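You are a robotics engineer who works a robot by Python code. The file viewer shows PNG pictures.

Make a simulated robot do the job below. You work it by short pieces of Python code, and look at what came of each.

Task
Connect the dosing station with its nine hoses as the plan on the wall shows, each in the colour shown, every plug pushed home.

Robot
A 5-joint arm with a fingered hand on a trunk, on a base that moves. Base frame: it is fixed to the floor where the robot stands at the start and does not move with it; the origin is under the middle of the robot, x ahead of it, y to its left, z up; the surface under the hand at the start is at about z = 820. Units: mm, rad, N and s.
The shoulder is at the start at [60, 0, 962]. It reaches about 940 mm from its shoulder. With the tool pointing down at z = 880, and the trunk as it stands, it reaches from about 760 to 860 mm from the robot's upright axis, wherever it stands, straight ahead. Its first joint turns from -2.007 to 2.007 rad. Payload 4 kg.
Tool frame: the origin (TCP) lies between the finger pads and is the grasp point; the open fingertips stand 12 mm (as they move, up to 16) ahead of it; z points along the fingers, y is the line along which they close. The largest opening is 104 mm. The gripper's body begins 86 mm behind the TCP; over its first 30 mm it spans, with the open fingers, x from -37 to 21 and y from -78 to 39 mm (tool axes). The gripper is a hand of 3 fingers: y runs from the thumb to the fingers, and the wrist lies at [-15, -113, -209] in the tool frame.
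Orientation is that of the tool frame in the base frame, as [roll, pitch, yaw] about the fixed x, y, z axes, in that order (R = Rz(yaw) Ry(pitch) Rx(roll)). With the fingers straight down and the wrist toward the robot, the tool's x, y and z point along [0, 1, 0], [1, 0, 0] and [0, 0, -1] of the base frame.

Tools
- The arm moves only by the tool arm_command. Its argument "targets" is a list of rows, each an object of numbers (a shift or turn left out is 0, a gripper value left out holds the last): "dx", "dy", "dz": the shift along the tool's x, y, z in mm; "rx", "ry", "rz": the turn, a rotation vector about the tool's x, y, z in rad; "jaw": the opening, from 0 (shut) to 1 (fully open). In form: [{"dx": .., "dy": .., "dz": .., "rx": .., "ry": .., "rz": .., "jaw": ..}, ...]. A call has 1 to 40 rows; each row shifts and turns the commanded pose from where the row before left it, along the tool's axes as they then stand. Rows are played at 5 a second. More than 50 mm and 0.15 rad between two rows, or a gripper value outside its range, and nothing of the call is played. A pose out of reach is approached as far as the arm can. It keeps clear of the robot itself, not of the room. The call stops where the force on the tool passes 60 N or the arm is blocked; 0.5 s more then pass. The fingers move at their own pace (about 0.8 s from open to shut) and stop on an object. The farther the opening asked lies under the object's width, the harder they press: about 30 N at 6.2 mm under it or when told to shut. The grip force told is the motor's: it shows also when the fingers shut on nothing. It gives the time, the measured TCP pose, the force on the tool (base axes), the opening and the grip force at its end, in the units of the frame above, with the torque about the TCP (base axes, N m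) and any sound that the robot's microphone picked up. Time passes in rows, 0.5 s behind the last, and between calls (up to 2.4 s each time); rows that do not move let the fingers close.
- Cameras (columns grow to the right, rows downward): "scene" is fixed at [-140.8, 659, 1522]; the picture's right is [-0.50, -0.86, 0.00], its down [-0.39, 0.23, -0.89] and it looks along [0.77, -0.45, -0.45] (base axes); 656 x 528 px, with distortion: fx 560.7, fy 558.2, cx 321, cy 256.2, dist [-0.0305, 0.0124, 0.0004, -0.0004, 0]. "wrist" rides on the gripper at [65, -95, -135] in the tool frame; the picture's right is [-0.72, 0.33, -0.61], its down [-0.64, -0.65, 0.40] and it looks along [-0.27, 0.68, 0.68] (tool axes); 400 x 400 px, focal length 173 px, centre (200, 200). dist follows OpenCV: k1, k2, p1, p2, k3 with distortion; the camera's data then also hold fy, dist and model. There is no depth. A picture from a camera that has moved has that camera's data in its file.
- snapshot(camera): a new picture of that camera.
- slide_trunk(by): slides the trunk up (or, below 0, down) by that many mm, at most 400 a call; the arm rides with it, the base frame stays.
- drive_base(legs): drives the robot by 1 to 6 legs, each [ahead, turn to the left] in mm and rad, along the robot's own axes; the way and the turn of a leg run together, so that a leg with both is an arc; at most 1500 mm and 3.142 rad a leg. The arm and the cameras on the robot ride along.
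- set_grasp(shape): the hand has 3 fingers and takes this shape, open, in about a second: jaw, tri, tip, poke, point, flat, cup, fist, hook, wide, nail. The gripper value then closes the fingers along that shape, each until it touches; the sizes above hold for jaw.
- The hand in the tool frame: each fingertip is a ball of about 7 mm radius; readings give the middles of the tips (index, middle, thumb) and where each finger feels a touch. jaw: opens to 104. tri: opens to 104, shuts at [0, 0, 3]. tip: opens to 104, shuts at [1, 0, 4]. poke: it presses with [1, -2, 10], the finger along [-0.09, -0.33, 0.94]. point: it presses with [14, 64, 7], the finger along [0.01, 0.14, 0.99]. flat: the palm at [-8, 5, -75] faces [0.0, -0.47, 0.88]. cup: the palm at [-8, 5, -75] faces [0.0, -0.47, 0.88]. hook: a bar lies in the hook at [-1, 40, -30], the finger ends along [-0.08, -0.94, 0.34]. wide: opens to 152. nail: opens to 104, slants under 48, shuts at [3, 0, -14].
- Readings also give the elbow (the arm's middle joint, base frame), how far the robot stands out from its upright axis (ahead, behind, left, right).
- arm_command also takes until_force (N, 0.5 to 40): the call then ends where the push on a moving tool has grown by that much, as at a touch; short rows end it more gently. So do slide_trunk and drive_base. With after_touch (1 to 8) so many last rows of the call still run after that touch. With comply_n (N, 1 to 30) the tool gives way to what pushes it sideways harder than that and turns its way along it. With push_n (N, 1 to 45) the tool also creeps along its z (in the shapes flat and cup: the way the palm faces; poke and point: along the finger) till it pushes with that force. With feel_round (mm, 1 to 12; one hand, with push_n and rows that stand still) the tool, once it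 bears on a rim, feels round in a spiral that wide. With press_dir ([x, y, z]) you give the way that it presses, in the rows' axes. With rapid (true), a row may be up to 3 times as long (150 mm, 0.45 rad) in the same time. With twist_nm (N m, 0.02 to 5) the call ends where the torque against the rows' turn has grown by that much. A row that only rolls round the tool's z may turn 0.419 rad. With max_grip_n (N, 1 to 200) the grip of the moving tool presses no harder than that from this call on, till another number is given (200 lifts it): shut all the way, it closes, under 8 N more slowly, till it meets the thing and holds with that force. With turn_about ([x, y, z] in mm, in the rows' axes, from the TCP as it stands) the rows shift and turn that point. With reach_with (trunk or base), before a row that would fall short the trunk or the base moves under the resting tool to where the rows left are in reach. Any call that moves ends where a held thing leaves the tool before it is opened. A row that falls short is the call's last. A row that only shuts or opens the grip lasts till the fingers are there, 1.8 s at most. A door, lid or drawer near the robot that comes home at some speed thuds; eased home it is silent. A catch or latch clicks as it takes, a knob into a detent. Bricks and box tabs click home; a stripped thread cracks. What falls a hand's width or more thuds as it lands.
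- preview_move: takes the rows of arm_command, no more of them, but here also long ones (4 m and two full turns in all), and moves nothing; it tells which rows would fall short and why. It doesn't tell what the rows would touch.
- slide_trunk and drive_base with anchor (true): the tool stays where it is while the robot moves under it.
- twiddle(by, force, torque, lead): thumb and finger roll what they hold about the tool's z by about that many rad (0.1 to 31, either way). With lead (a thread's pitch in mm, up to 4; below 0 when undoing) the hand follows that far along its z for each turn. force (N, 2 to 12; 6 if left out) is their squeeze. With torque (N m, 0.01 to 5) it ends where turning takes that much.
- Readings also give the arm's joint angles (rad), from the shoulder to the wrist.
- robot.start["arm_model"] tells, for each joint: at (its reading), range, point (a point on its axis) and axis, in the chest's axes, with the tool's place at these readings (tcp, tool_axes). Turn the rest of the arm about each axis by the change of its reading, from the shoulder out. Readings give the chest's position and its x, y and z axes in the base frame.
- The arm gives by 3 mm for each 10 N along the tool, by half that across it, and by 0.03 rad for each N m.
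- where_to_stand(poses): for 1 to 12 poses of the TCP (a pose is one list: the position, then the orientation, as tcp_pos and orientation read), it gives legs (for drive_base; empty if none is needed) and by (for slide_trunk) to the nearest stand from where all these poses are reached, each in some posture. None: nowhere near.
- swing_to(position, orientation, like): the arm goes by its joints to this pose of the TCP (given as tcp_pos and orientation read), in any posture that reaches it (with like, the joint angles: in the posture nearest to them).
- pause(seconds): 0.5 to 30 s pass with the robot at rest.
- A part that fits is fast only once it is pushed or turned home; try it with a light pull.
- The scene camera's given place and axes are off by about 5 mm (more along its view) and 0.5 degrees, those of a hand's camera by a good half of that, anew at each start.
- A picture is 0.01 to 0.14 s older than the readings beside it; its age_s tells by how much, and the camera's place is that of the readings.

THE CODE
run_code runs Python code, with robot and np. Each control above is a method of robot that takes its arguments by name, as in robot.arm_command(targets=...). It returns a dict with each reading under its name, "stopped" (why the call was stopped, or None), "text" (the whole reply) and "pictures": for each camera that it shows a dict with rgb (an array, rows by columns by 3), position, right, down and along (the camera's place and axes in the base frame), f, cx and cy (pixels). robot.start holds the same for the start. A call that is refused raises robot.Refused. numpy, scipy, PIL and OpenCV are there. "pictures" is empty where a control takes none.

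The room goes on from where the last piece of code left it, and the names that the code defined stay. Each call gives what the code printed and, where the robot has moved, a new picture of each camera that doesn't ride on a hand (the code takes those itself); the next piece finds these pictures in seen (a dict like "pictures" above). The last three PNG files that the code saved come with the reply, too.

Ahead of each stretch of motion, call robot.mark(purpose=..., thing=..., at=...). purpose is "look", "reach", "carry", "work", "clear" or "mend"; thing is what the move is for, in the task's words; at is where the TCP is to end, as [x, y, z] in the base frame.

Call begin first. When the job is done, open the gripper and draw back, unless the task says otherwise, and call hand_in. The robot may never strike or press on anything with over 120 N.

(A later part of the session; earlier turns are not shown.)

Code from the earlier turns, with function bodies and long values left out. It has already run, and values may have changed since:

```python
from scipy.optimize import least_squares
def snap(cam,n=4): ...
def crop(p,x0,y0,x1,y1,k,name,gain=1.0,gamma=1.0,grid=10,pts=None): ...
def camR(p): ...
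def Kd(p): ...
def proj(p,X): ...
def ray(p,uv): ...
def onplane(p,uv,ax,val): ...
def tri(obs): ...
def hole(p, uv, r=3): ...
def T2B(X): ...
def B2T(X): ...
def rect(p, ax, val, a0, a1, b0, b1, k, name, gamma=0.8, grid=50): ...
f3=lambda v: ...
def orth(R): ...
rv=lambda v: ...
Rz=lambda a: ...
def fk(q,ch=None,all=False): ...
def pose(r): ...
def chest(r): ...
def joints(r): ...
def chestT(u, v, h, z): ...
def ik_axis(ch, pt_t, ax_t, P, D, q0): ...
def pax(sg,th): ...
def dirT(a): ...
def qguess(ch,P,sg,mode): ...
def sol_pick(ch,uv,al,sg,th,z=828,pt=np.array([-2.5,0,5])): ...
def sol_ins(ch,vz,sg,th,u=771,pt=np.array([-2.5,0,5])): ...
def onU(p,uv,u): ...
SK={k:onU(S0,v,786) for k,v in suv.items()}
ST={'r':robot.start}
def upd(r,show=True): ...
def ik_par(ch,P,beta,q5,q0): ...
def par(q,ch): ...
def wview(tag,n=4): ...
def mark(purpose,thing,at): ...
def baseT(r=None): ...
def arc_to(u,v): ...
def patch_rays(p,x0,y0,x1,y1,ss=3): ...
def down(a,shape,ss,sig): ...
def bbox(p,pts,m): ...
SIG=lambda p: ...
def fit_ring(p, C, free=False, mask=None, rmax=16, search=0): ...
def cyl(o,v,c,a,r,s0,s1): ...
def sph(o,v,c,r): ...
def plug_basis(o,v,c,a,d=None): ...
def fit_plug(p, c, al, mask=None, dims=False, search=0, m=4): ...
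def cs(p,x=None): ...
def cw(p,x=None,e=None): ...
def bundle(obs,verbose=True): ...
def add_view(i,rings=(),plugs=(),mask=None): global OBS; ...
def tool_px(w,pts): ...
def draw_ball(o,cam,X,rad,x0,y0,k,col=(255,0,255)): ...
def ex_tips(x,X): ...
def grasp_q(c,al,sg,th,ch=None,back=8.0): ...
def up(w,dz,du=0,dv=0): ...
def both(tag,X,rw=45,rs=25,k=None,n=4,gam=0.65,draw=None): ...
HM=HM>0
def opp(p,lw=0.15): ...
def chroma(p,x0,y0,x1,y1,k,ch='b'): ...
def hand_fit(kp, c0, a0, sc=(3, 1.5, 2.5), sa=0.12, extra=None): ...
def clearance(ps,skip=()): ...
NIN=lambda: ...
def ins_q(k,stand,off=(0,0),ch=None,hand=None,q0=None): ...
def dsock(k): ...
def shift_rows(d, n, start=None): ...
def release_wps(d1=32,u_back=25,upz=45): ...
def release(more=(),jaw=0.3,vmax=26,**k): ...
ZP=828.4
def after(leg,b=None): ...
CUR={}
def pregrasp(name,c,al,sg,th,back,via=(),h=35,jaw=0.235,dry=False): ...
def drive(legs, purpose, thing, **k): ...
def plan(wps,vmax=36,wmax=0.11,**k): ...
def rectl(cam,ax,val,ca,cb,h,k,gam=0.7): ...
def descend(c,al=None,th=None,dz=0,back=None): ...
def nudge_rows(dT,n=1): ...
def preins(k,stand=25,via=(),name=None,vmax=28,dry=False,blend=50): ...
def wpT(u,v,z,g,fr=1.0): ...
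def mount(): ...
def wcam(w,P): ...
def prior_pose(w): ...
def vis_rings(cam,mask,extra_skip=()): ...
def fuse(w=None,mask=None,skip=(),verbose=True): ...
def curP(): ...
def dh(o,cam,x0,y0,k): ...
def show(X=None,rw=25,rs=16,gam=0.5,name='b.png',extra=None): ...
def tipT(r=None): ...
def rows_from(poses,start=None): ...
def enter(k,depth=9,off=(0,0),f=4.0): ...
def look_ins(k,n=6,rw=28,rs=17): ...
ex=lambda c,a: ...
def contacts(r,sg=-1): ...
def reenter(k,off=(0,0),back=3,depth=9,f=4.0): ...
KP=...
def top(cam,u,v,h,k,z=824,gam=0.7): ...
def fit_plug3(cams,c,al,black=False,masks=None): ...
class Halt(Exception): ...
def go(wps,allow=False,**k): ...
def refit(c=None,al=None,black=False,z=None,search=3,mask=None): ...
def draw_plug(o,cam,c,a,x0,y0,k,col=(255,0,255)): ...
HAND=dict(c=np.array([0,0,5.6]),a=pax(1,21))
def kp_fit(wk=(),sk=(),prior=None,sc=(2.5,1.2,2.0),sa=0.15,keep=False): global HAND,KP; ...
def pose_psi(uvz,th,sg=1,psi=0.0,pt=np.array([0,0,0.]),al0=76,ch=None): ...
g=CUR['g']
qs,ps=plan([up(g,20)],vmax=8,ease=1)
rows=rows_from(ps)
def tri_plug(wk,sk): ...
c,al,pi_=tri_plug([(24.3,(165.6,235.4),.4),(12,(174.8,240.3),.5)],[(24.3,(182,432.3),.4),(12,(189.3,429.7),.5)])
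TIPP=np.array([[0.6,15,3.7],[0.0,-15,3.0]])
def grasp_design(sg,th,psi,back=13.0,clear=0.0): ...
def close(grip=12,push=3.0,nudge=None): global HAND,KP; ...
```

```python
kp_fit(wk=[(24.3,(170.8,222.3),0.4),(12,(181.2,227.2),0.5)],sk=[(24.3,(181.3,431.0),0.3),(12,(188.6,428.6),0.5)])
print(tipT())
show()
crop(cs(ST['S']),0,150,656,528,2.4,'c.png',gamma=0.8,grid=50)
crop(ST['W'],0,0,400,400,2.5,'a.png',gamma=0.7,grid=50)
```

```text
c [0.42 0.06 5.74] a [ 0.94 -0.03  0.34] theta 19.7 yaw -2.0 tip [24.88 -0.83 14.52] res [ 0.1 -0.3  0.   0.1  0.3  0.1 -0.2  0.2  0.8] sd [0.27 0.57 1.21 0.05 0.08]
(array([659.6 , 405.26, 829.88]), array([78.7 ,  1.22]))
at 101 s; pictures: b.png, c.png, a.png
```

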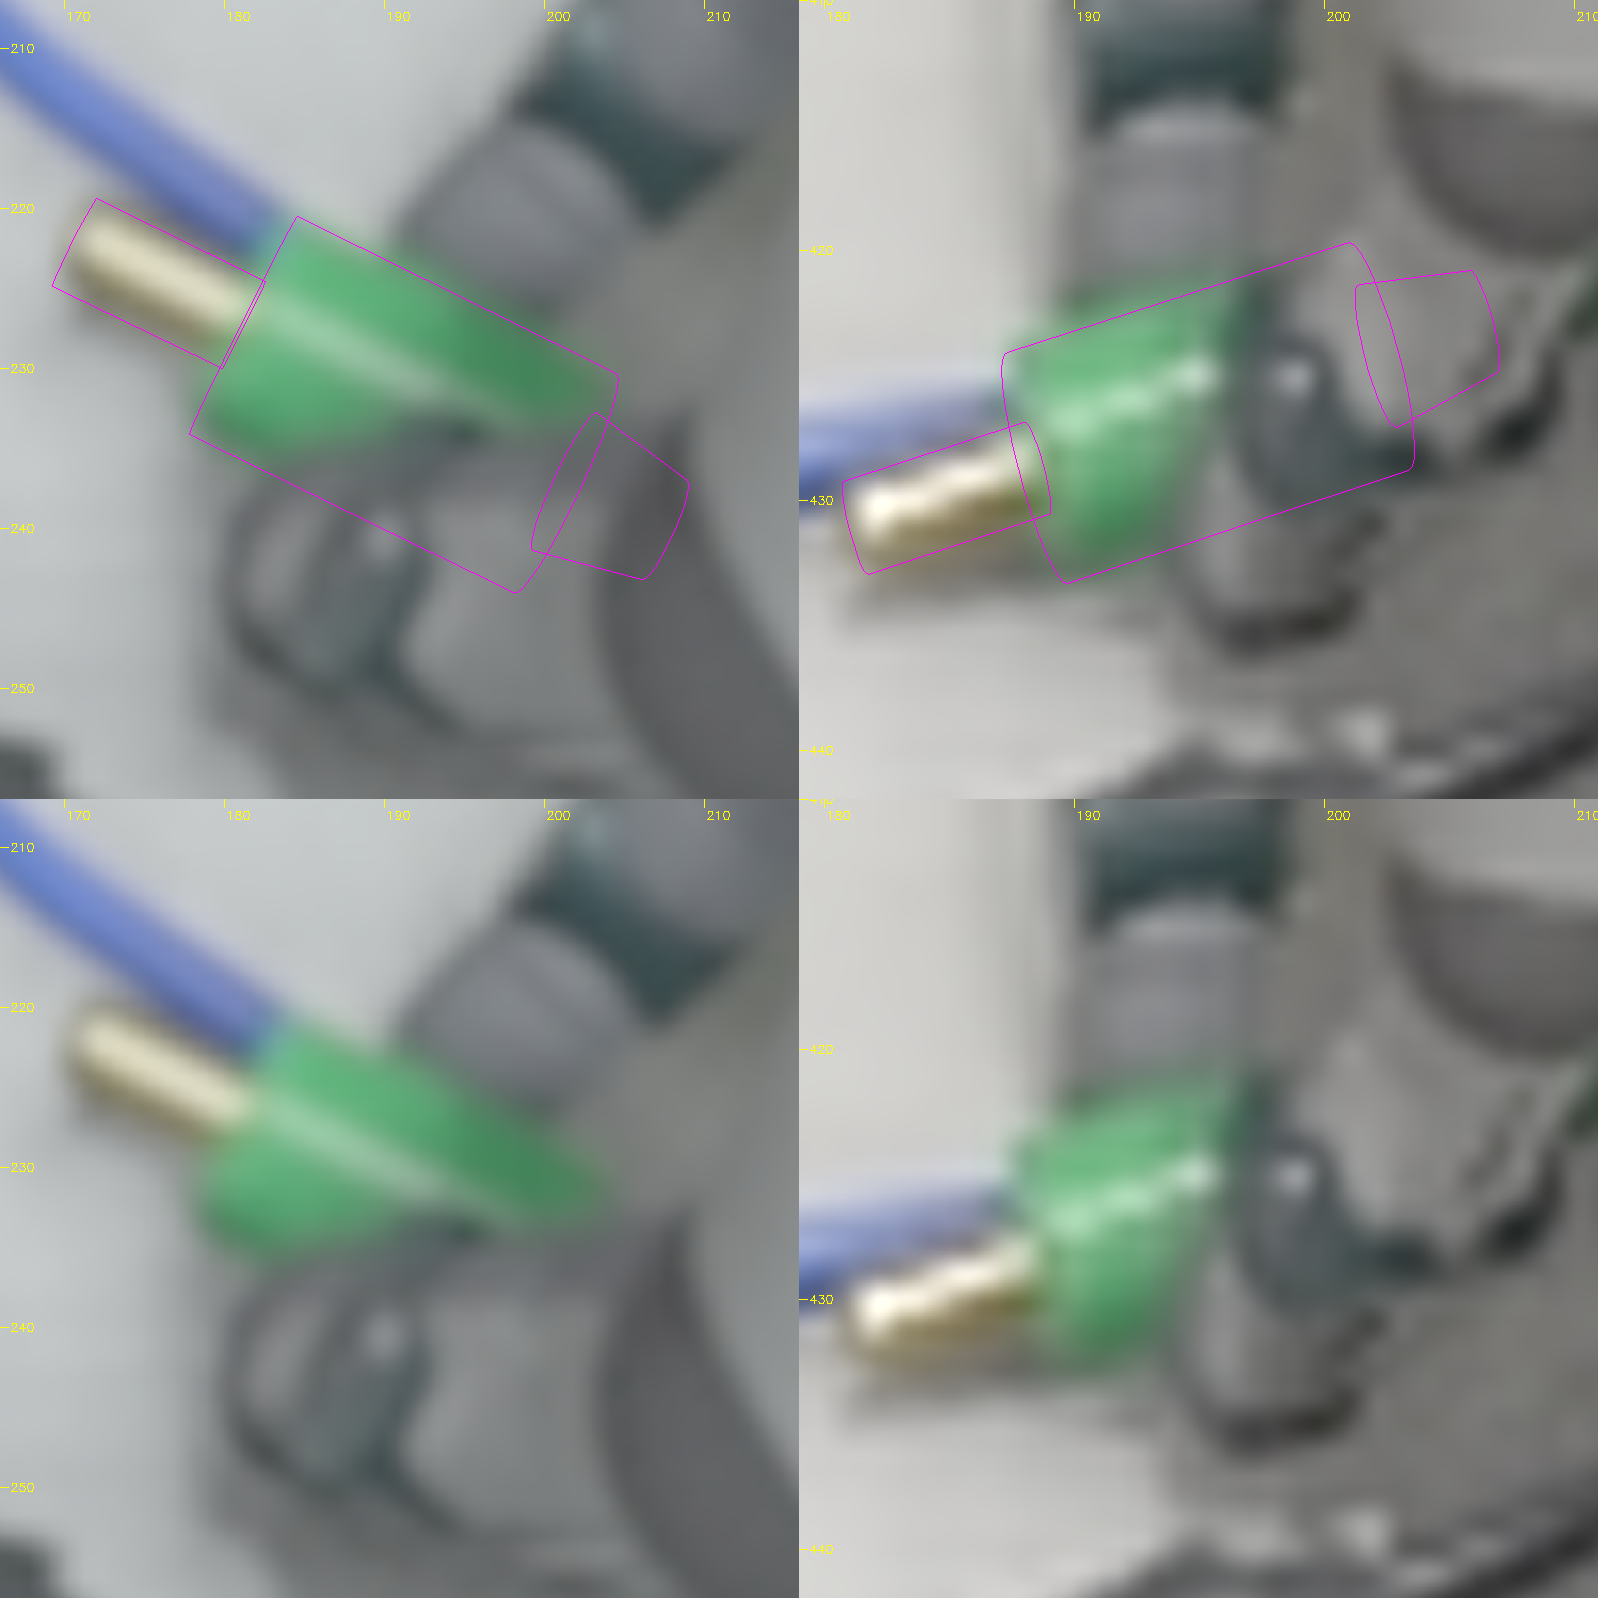

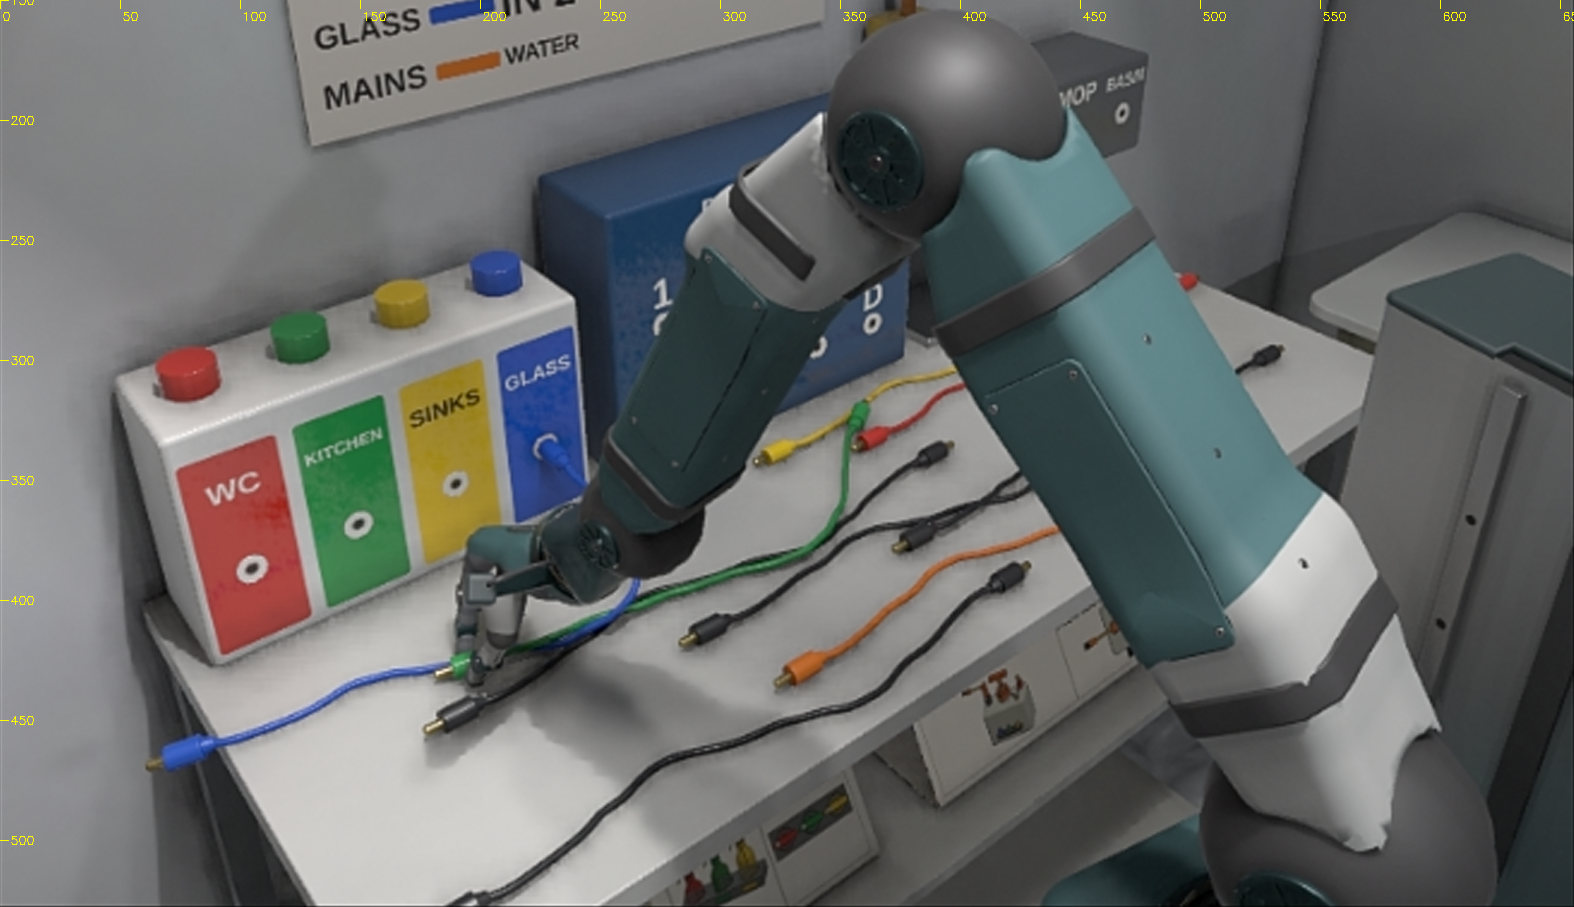

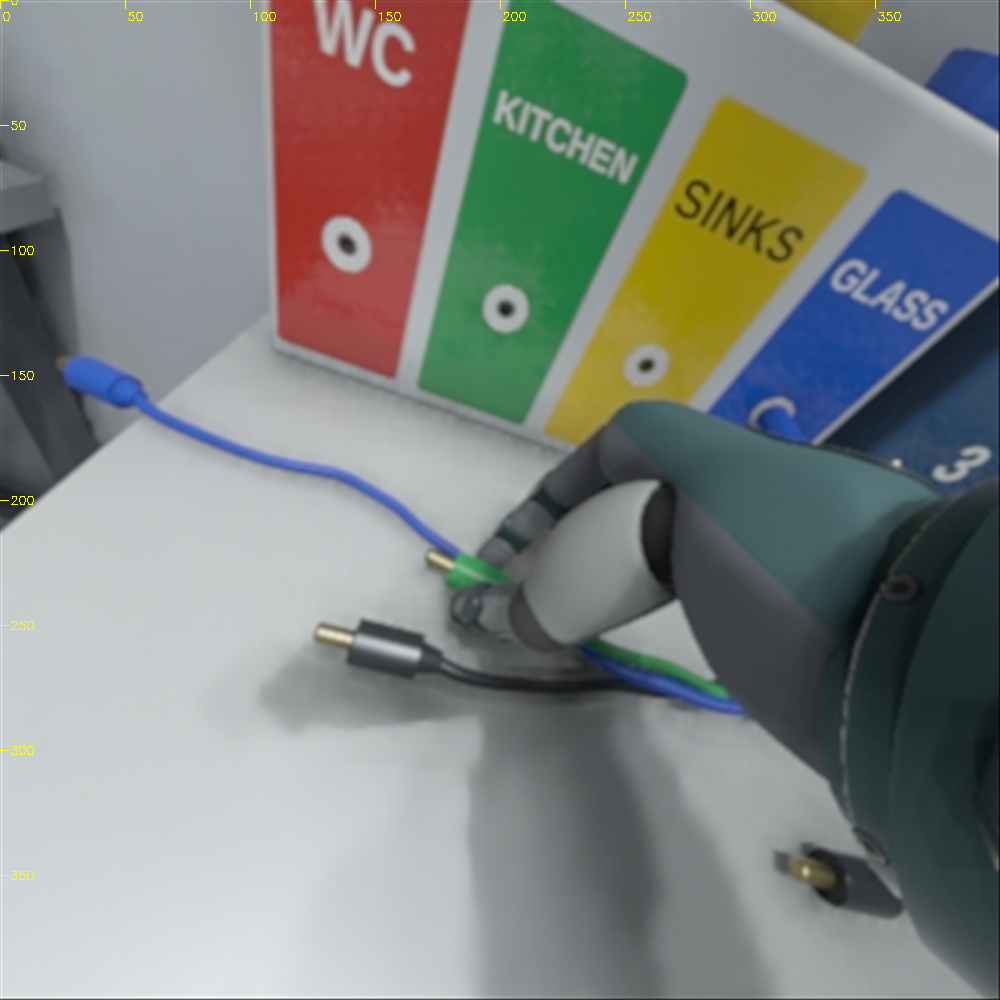

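```python
ch=chest(ST['r']); g0=par(joints(ST['r']),ch)
gI=par(ins_q('KITCHEN',20),ch)
mark('carry','green hose, left plug to KITCHEN',gI[:3])
r=go([up(g0,35)],vmax=9,ease=2)
print(r['text'])
p,R=pose(r); both('lift',p+R@HAND['c'],n=6); fuse(); show()
```

```text
6 rows max 8.3 0.001 every row is in reach
t 102.6 stop None tcpT [653.41 375.96 867.6 ] F_T [ 0.08 -0.11 -0.6 ] Tq [ 0.03  0.02 -0.02] w 6.4 gf 4.0 tips [[1.4, 14.3, 4.8], [-8.9, -2.9, -56.8], [0.0, -12.7, 3.8]] q [ 1.16  0.49  2.1  -0.23  0.53] base [ 95.22 185.01] 77.1 cz 1049.2 {'touch': [[0.9, 8.3, 5.1], None, [0.2, -6.5, 4.7]], "joints allow a turn about the tool's z of": [0.0, 0.0]}
  err [-0.   -0.39 -1.03] [-1.7 -1.9 -1. ]
t: 102.6
tcp_pos: [588.2, 471.5, 867.6]
orientation: [3.077, -0.366, 1.514]
force: [0.1, -0.1, -0.6]
wrist_torque: [0.03, 0.02, -0.02]
width: 6.4
gripper_force: 4.0
shape: tip
fingertips: [[1.4, 14.3, 4.8], [-8.9, -2.9, -56.8], [0.0, -12.7, 3.8]]
touch: [[0.9, 8.3, 5.1], -, [0.2, -6.5, 4.7]]
joint angles: [1.162, 0.49, 0.0, 2.096, 0.0, -0.229, 0.532]
elbow: [247.9, 320.6, 1330.4]
joints allow a turn about the tool's z of: [0.0, 0.0]
trunk travel left (down, up): [-563.0, 427.0]
robot x, y, heading: [65.8, 197.4, 1.499]
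stands out: [337.0, 286.0, 326.0, 541.0]
chest position: [64.5, 195.4, 1049.2]
chest axes: [[0.0694, 0.9976, 0.0], [-0.9976, 0.0694, 0.0], [0.0, 0.0, 1.0]]
fuse ['WC', 'KITCHEN'] shift [0.13 0.09 0.46] res [-0.  -0.1  0.1 -0. ] vs reading [ 0.03  0.29 -0.26]
at 104 s; pictures: scene, a.png, b.png
```

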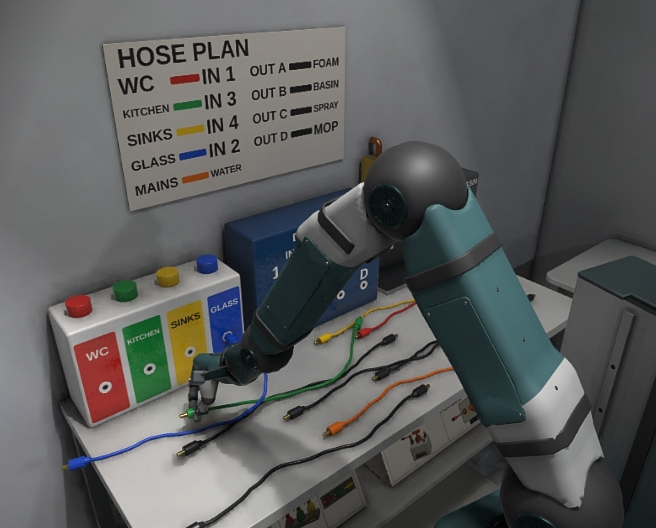

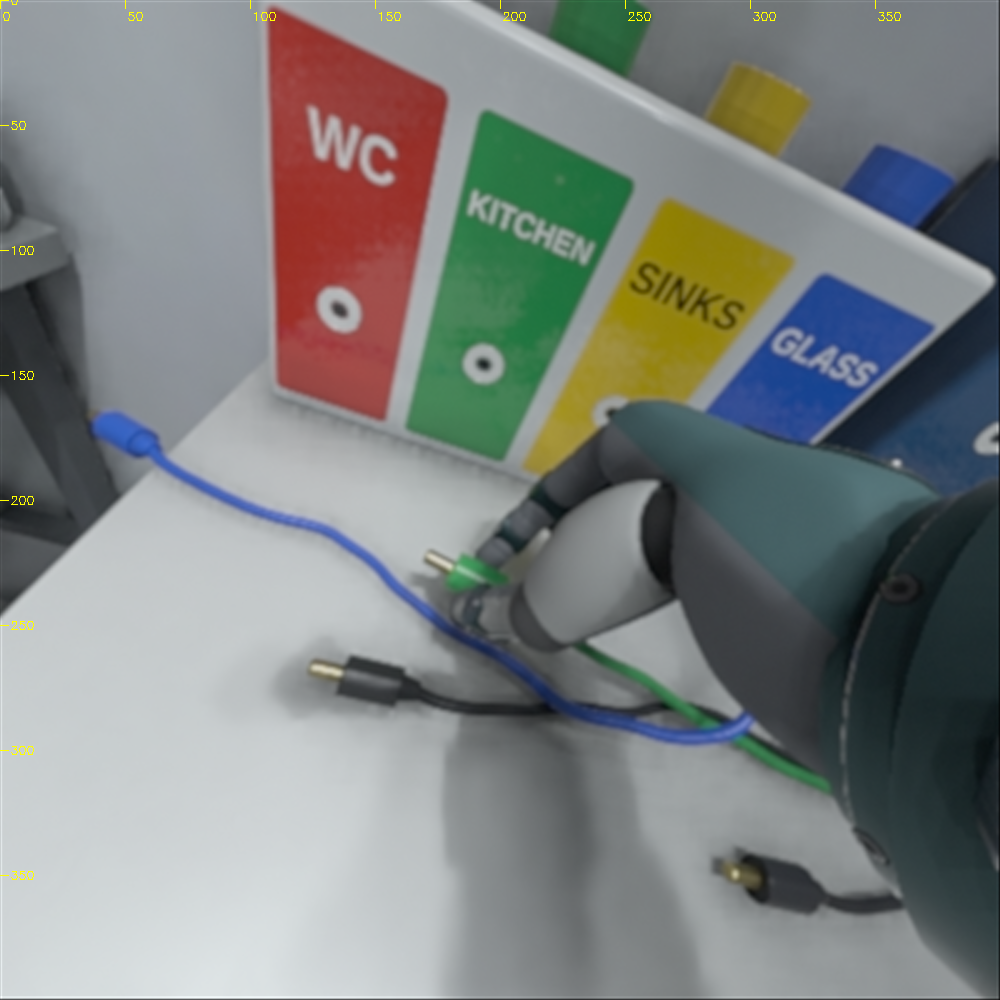

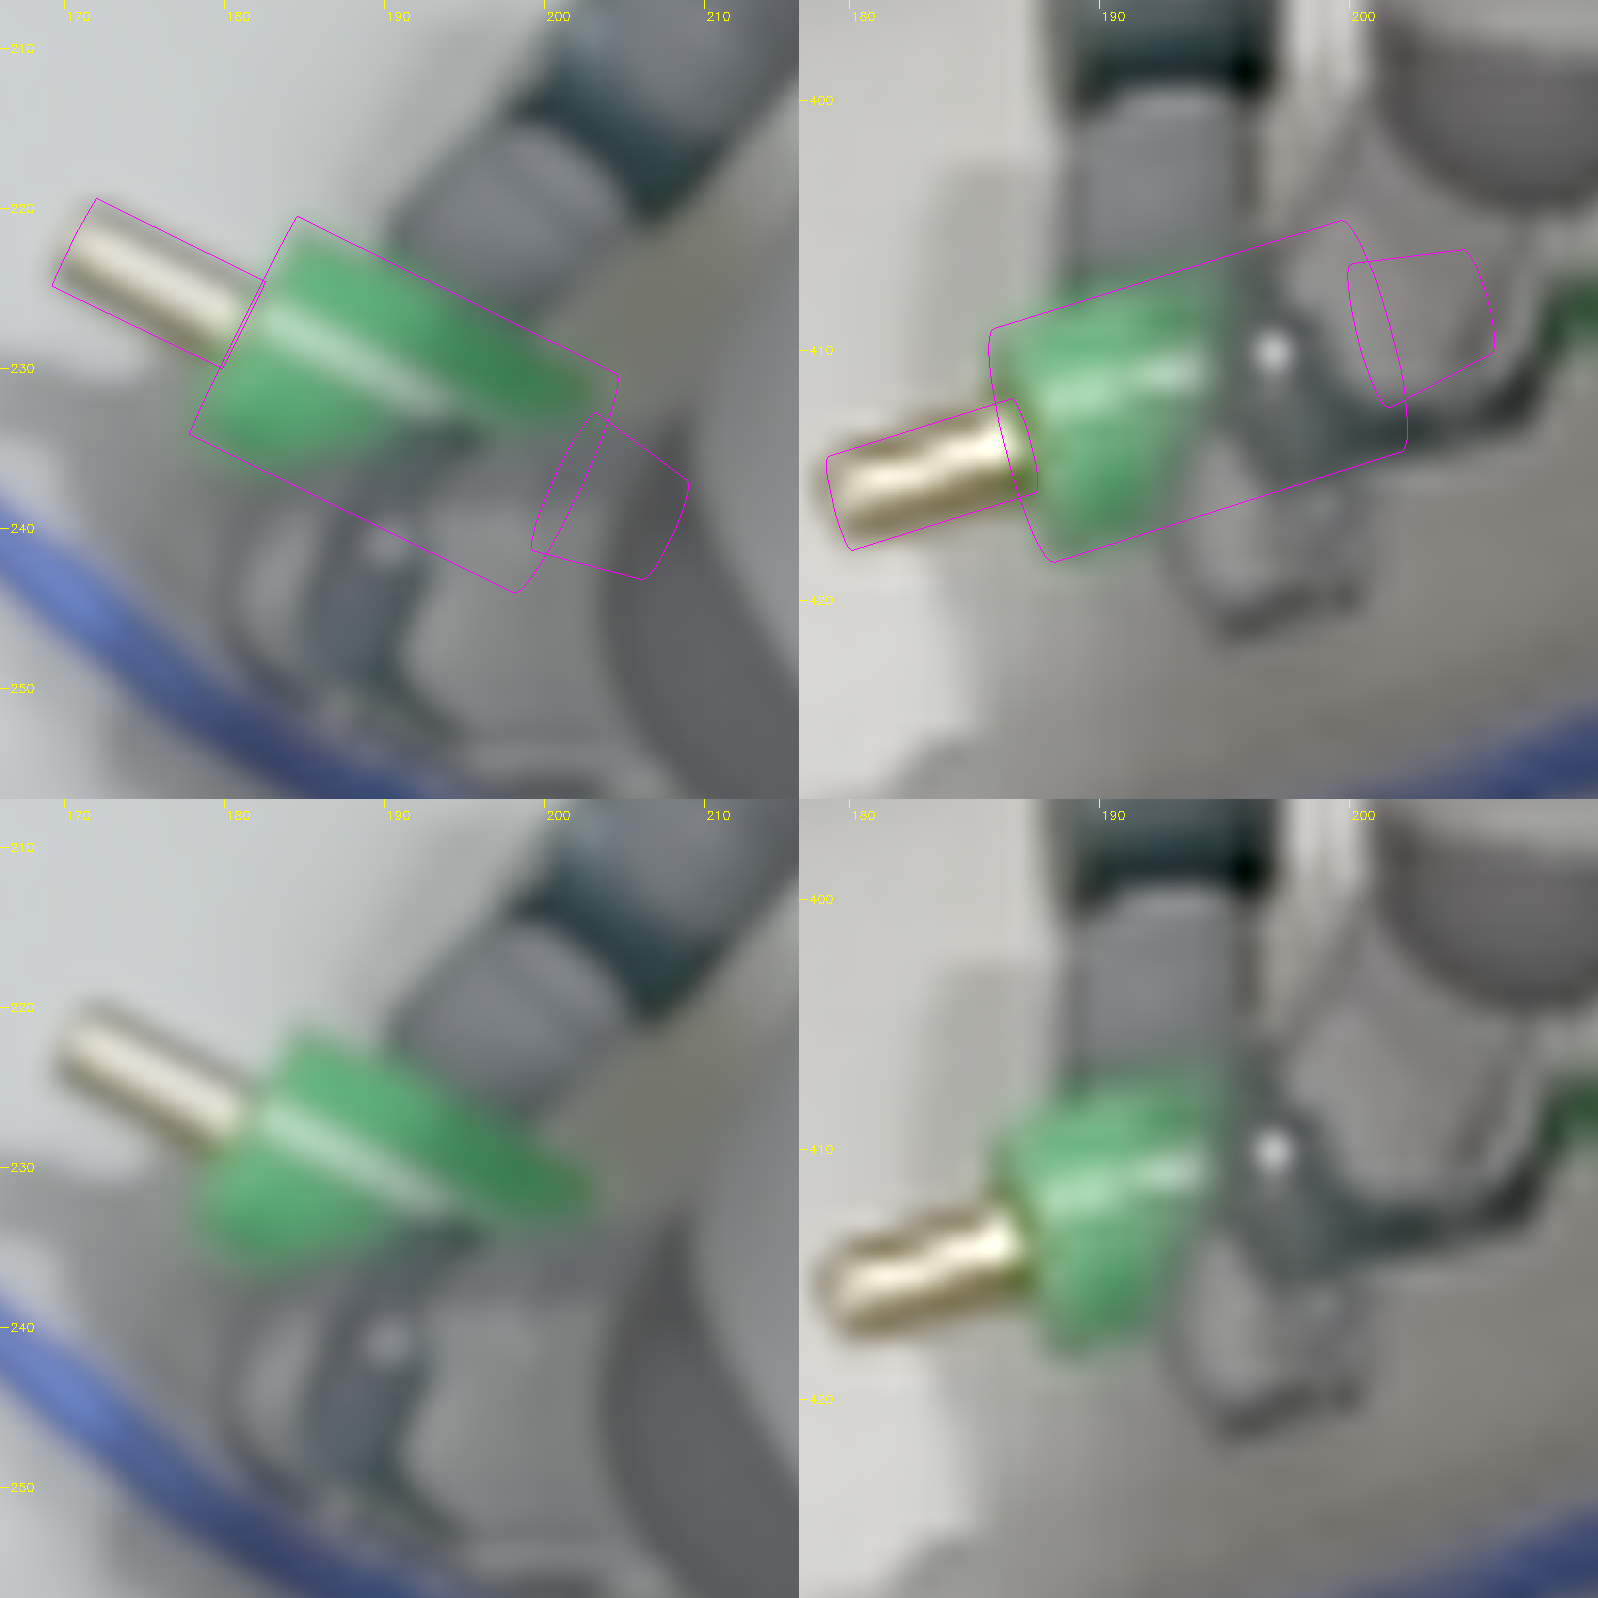

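```python
kp_fit(wk=[(24.3,(170.4,222.5),0.4),(12,(181.0,227.6),0.5)],sk=[(24.3,(179.2,416.0),0.3),(12,(187.0,413.9),0.5)],keep=True)
def preins(k,stand=25,via=(),name=None,vmax=28,dry=False,blend=50,kw={}):
    ch=chest(ST['r']); q=ins_q(k,stand); g=par(q,ch); print(q,B2T(g[:3]))
    wp=[v(g) if callable(v) else v for v in via]+[g]
    qs,ps=plan(wp,vmax=vmax,blend=blend); print(len(qs),'clear',clearance(ps),'home',clearance([fk(ins_q(k,-14),ch)]))
    if dry: return qs,ps
    mark('carry',name or CUR['name']+' to '+k,g[:3]); r=go(wp,vmax=vmax,blend=blend,kw=kw); print(tipT(),SK[k])
    look_ins(k); return r
_=preins('KITCHEN',20,via=[lambda g:wpT(690,395,900,g,0.75)],blend=25,dry=True)
r=preins('KITCHEN',20,via=[lambda g:wpT(690,395,900,g,0.75)],blend=25,kw=dict(max_grip_n=14))
```

```text
c [0.49 0.34 6.17] a [ 0.95 -0.06  0.31] theta 17.9 yaw -3.6 tip [25.17 -1.28 14.18] res [-0.5 -0.2 -0.4  0.   0.1  0.3 -0.4  0.3  0.5 -0.7  0.  -0.8  1.6  0.4 -0.3 -0.1  0.5] sd [0.21 0.56 1.07 0.04 0.06]
[1.14 0.67 1.5  0.76 2.04] [721.31 398.96 900.25]
18 clear {} home {'can': (3.9, 8)}
[1.14 0.67 1.5  0.76 2.04] [721.31 398.96 900.25]
18 clear {} home {'can': (3.9, 8)}
18 rows max 7.5 0.106 every row is in reach
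t 107.5 stop None tcpT [721.93 398.95 900.4 ] F_T [ 0.93 -1.16 -0.9 ] Tq [ 0.02 -0.    0.01] w 7.5 gf 6.7 tips [[0.0, 12.4, 4.5], [-9.1, -2.7, -57.6], [0.0, -12.7, 3.8]] q [1.14 0.67 1.49 0.76 2.03] base [ 95.22 185.01] 77.1 cz 1049.2 {'touch': [[-0.2, 8.9, 5.2], None, [0.2, -6.9, 4.5]], "joints allow a turn about the tool's z of": [0.0, 0.0]}
  err [ 0.62 -0.01  0.15] [0.6 1.9 2.2]
(array([750.28, 402.3 , 895.76]), array([-0.2 , -0.11])) [769.67 402.12 895.66]
fuse [] shift [0. 0. 0.] res [] vs reading [-0.74 -0.41 -0.85]
tip-socket [-20.14  -0.22  -0.77] [-0.17 -0.14]
at 108 s; pictures: scene, a.png, b.png
```

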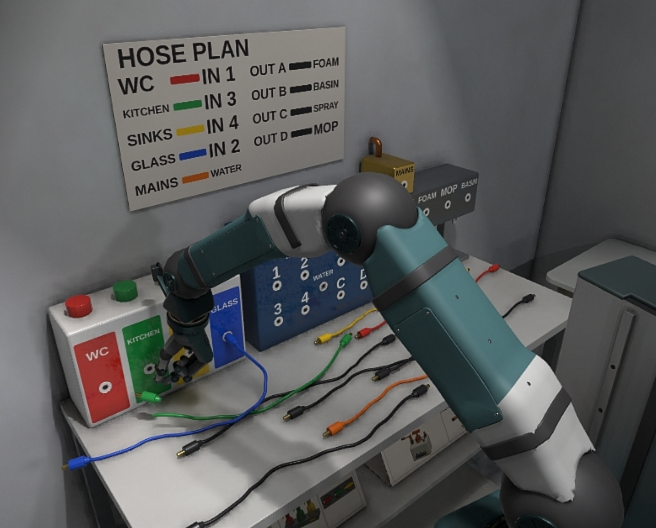

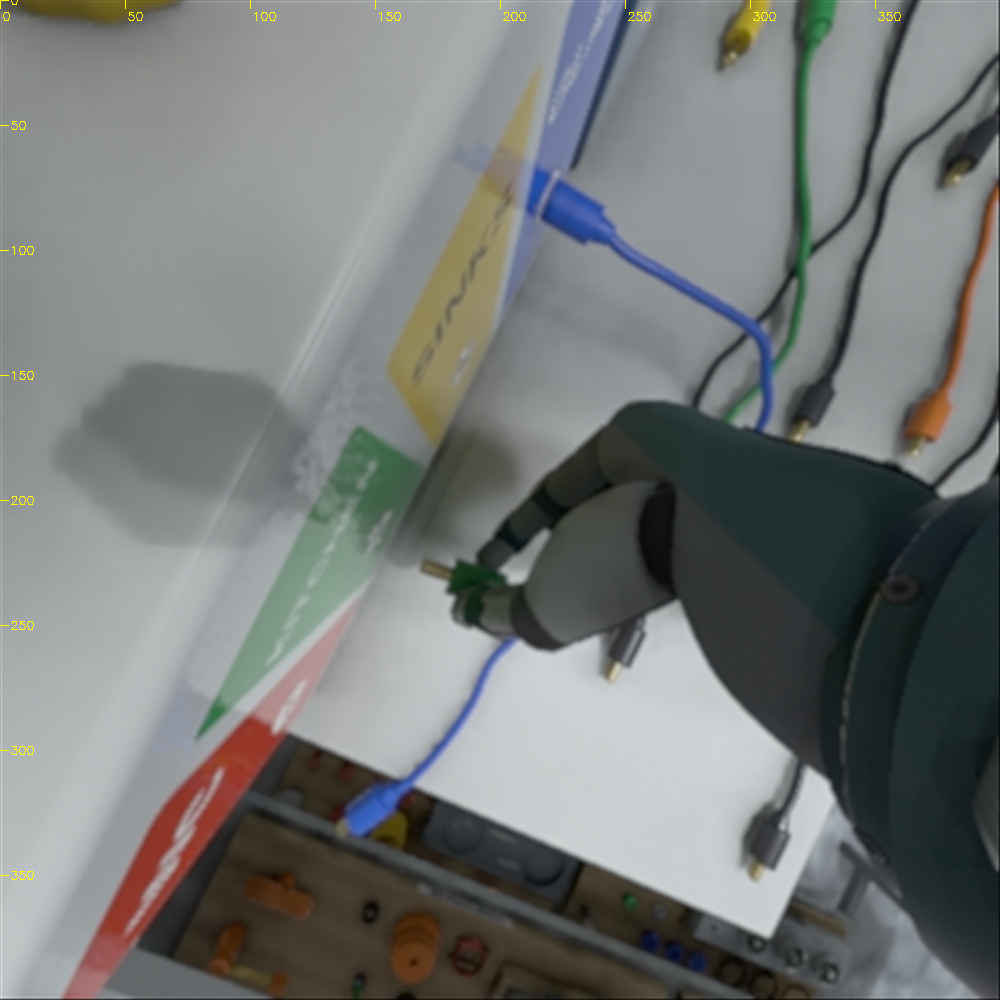

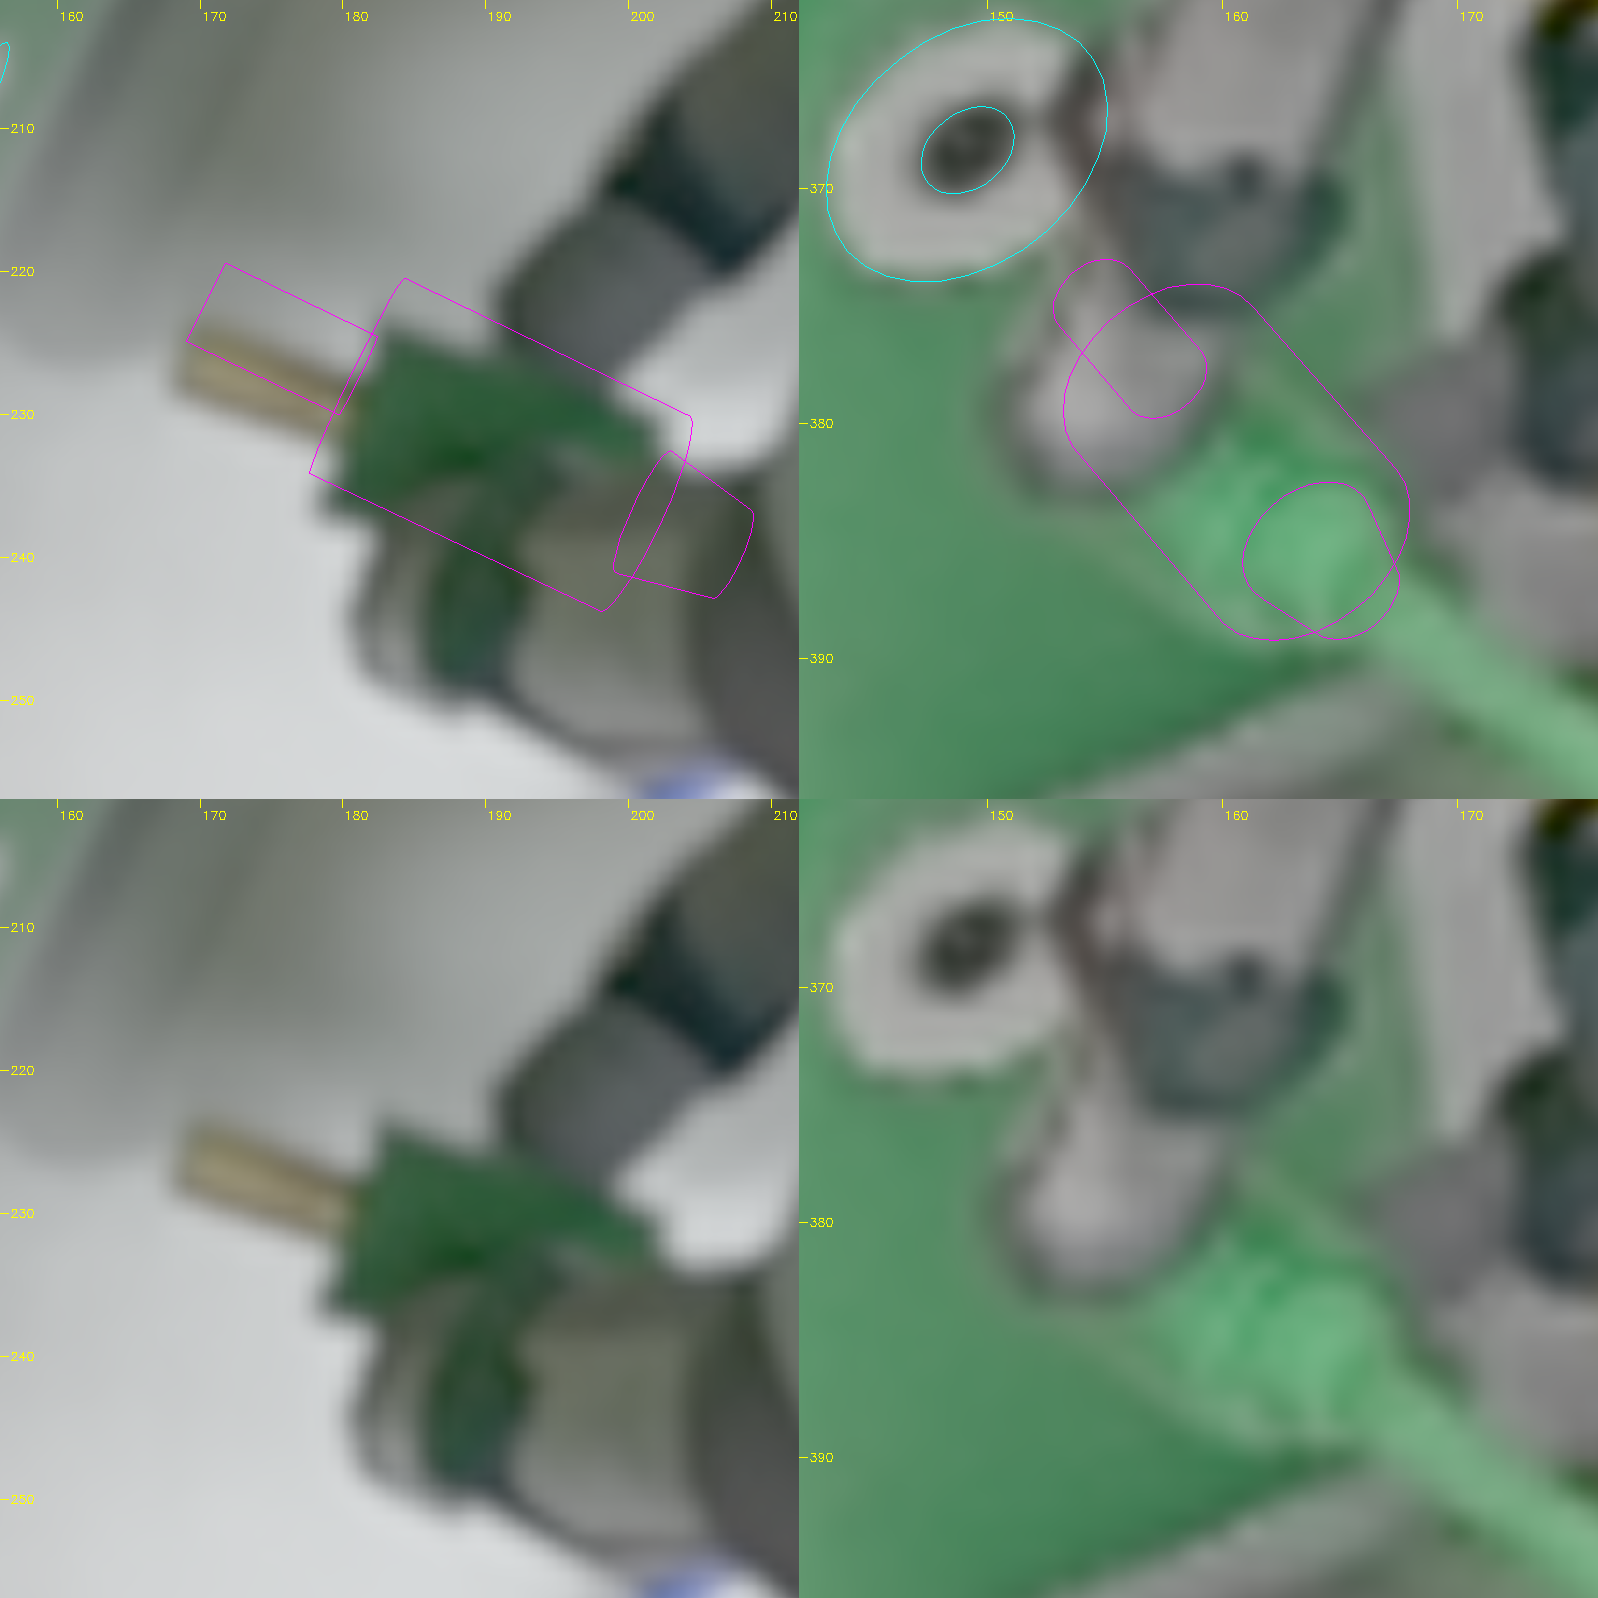

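```python
s=snap('scene',4); w=wview('chk',4); print(w['read']['text'] if 'text' in w['read'] else w['read'])
crop(cs(s),100,330,300,470,7,'c.png',gamma=0.7,grid=20)
crop(w,0,0,400,400,2.5,'a.png',gamma=0.6,grid=50)
```

```text
t: 107.5
tcp_pos: [652.4, 504.7, 900.4]
orientation: [-2.398, -0.19, -0.107]
force: [1.1, -1.0, -0.9]
wrist_torque: [0.02, 0.0, 0.01]
width: 7.5
gripper_force: 6.7
shape: tip
fingertips: [[0.0, 12.4, 4.5], [-9.1, -2.7, -57.6], [0.0, -12.7, 3.8]]
touch: [[-0.2, 8.9, 5.2], -, [0.2, -6.9, 4.5]]
joint angles: [1.138, 0.672, 0.0, 1.494, 0.0, 0.763, 2.032]
elbow: [293.4, 343.9, 1293.1]
joints allow a turn about the tool's z of: [0.0, 0.0]
trunk travel left (down, up): [-563.0, 427.0]
robot x, y, heading: [65.8, 197.4, 1.499]
stands out: [372.0, 286.0, 326.0, 609.0]
chest position: [64.7, 195.4, 1049.2]
chest axes: [[0.0694, 0.9976, 0.0], [-0.9976, 0.0694, 0.0001], [0.0001, 0.0, 1.0]]
at 109 s; pictures: c.png, a.png
```

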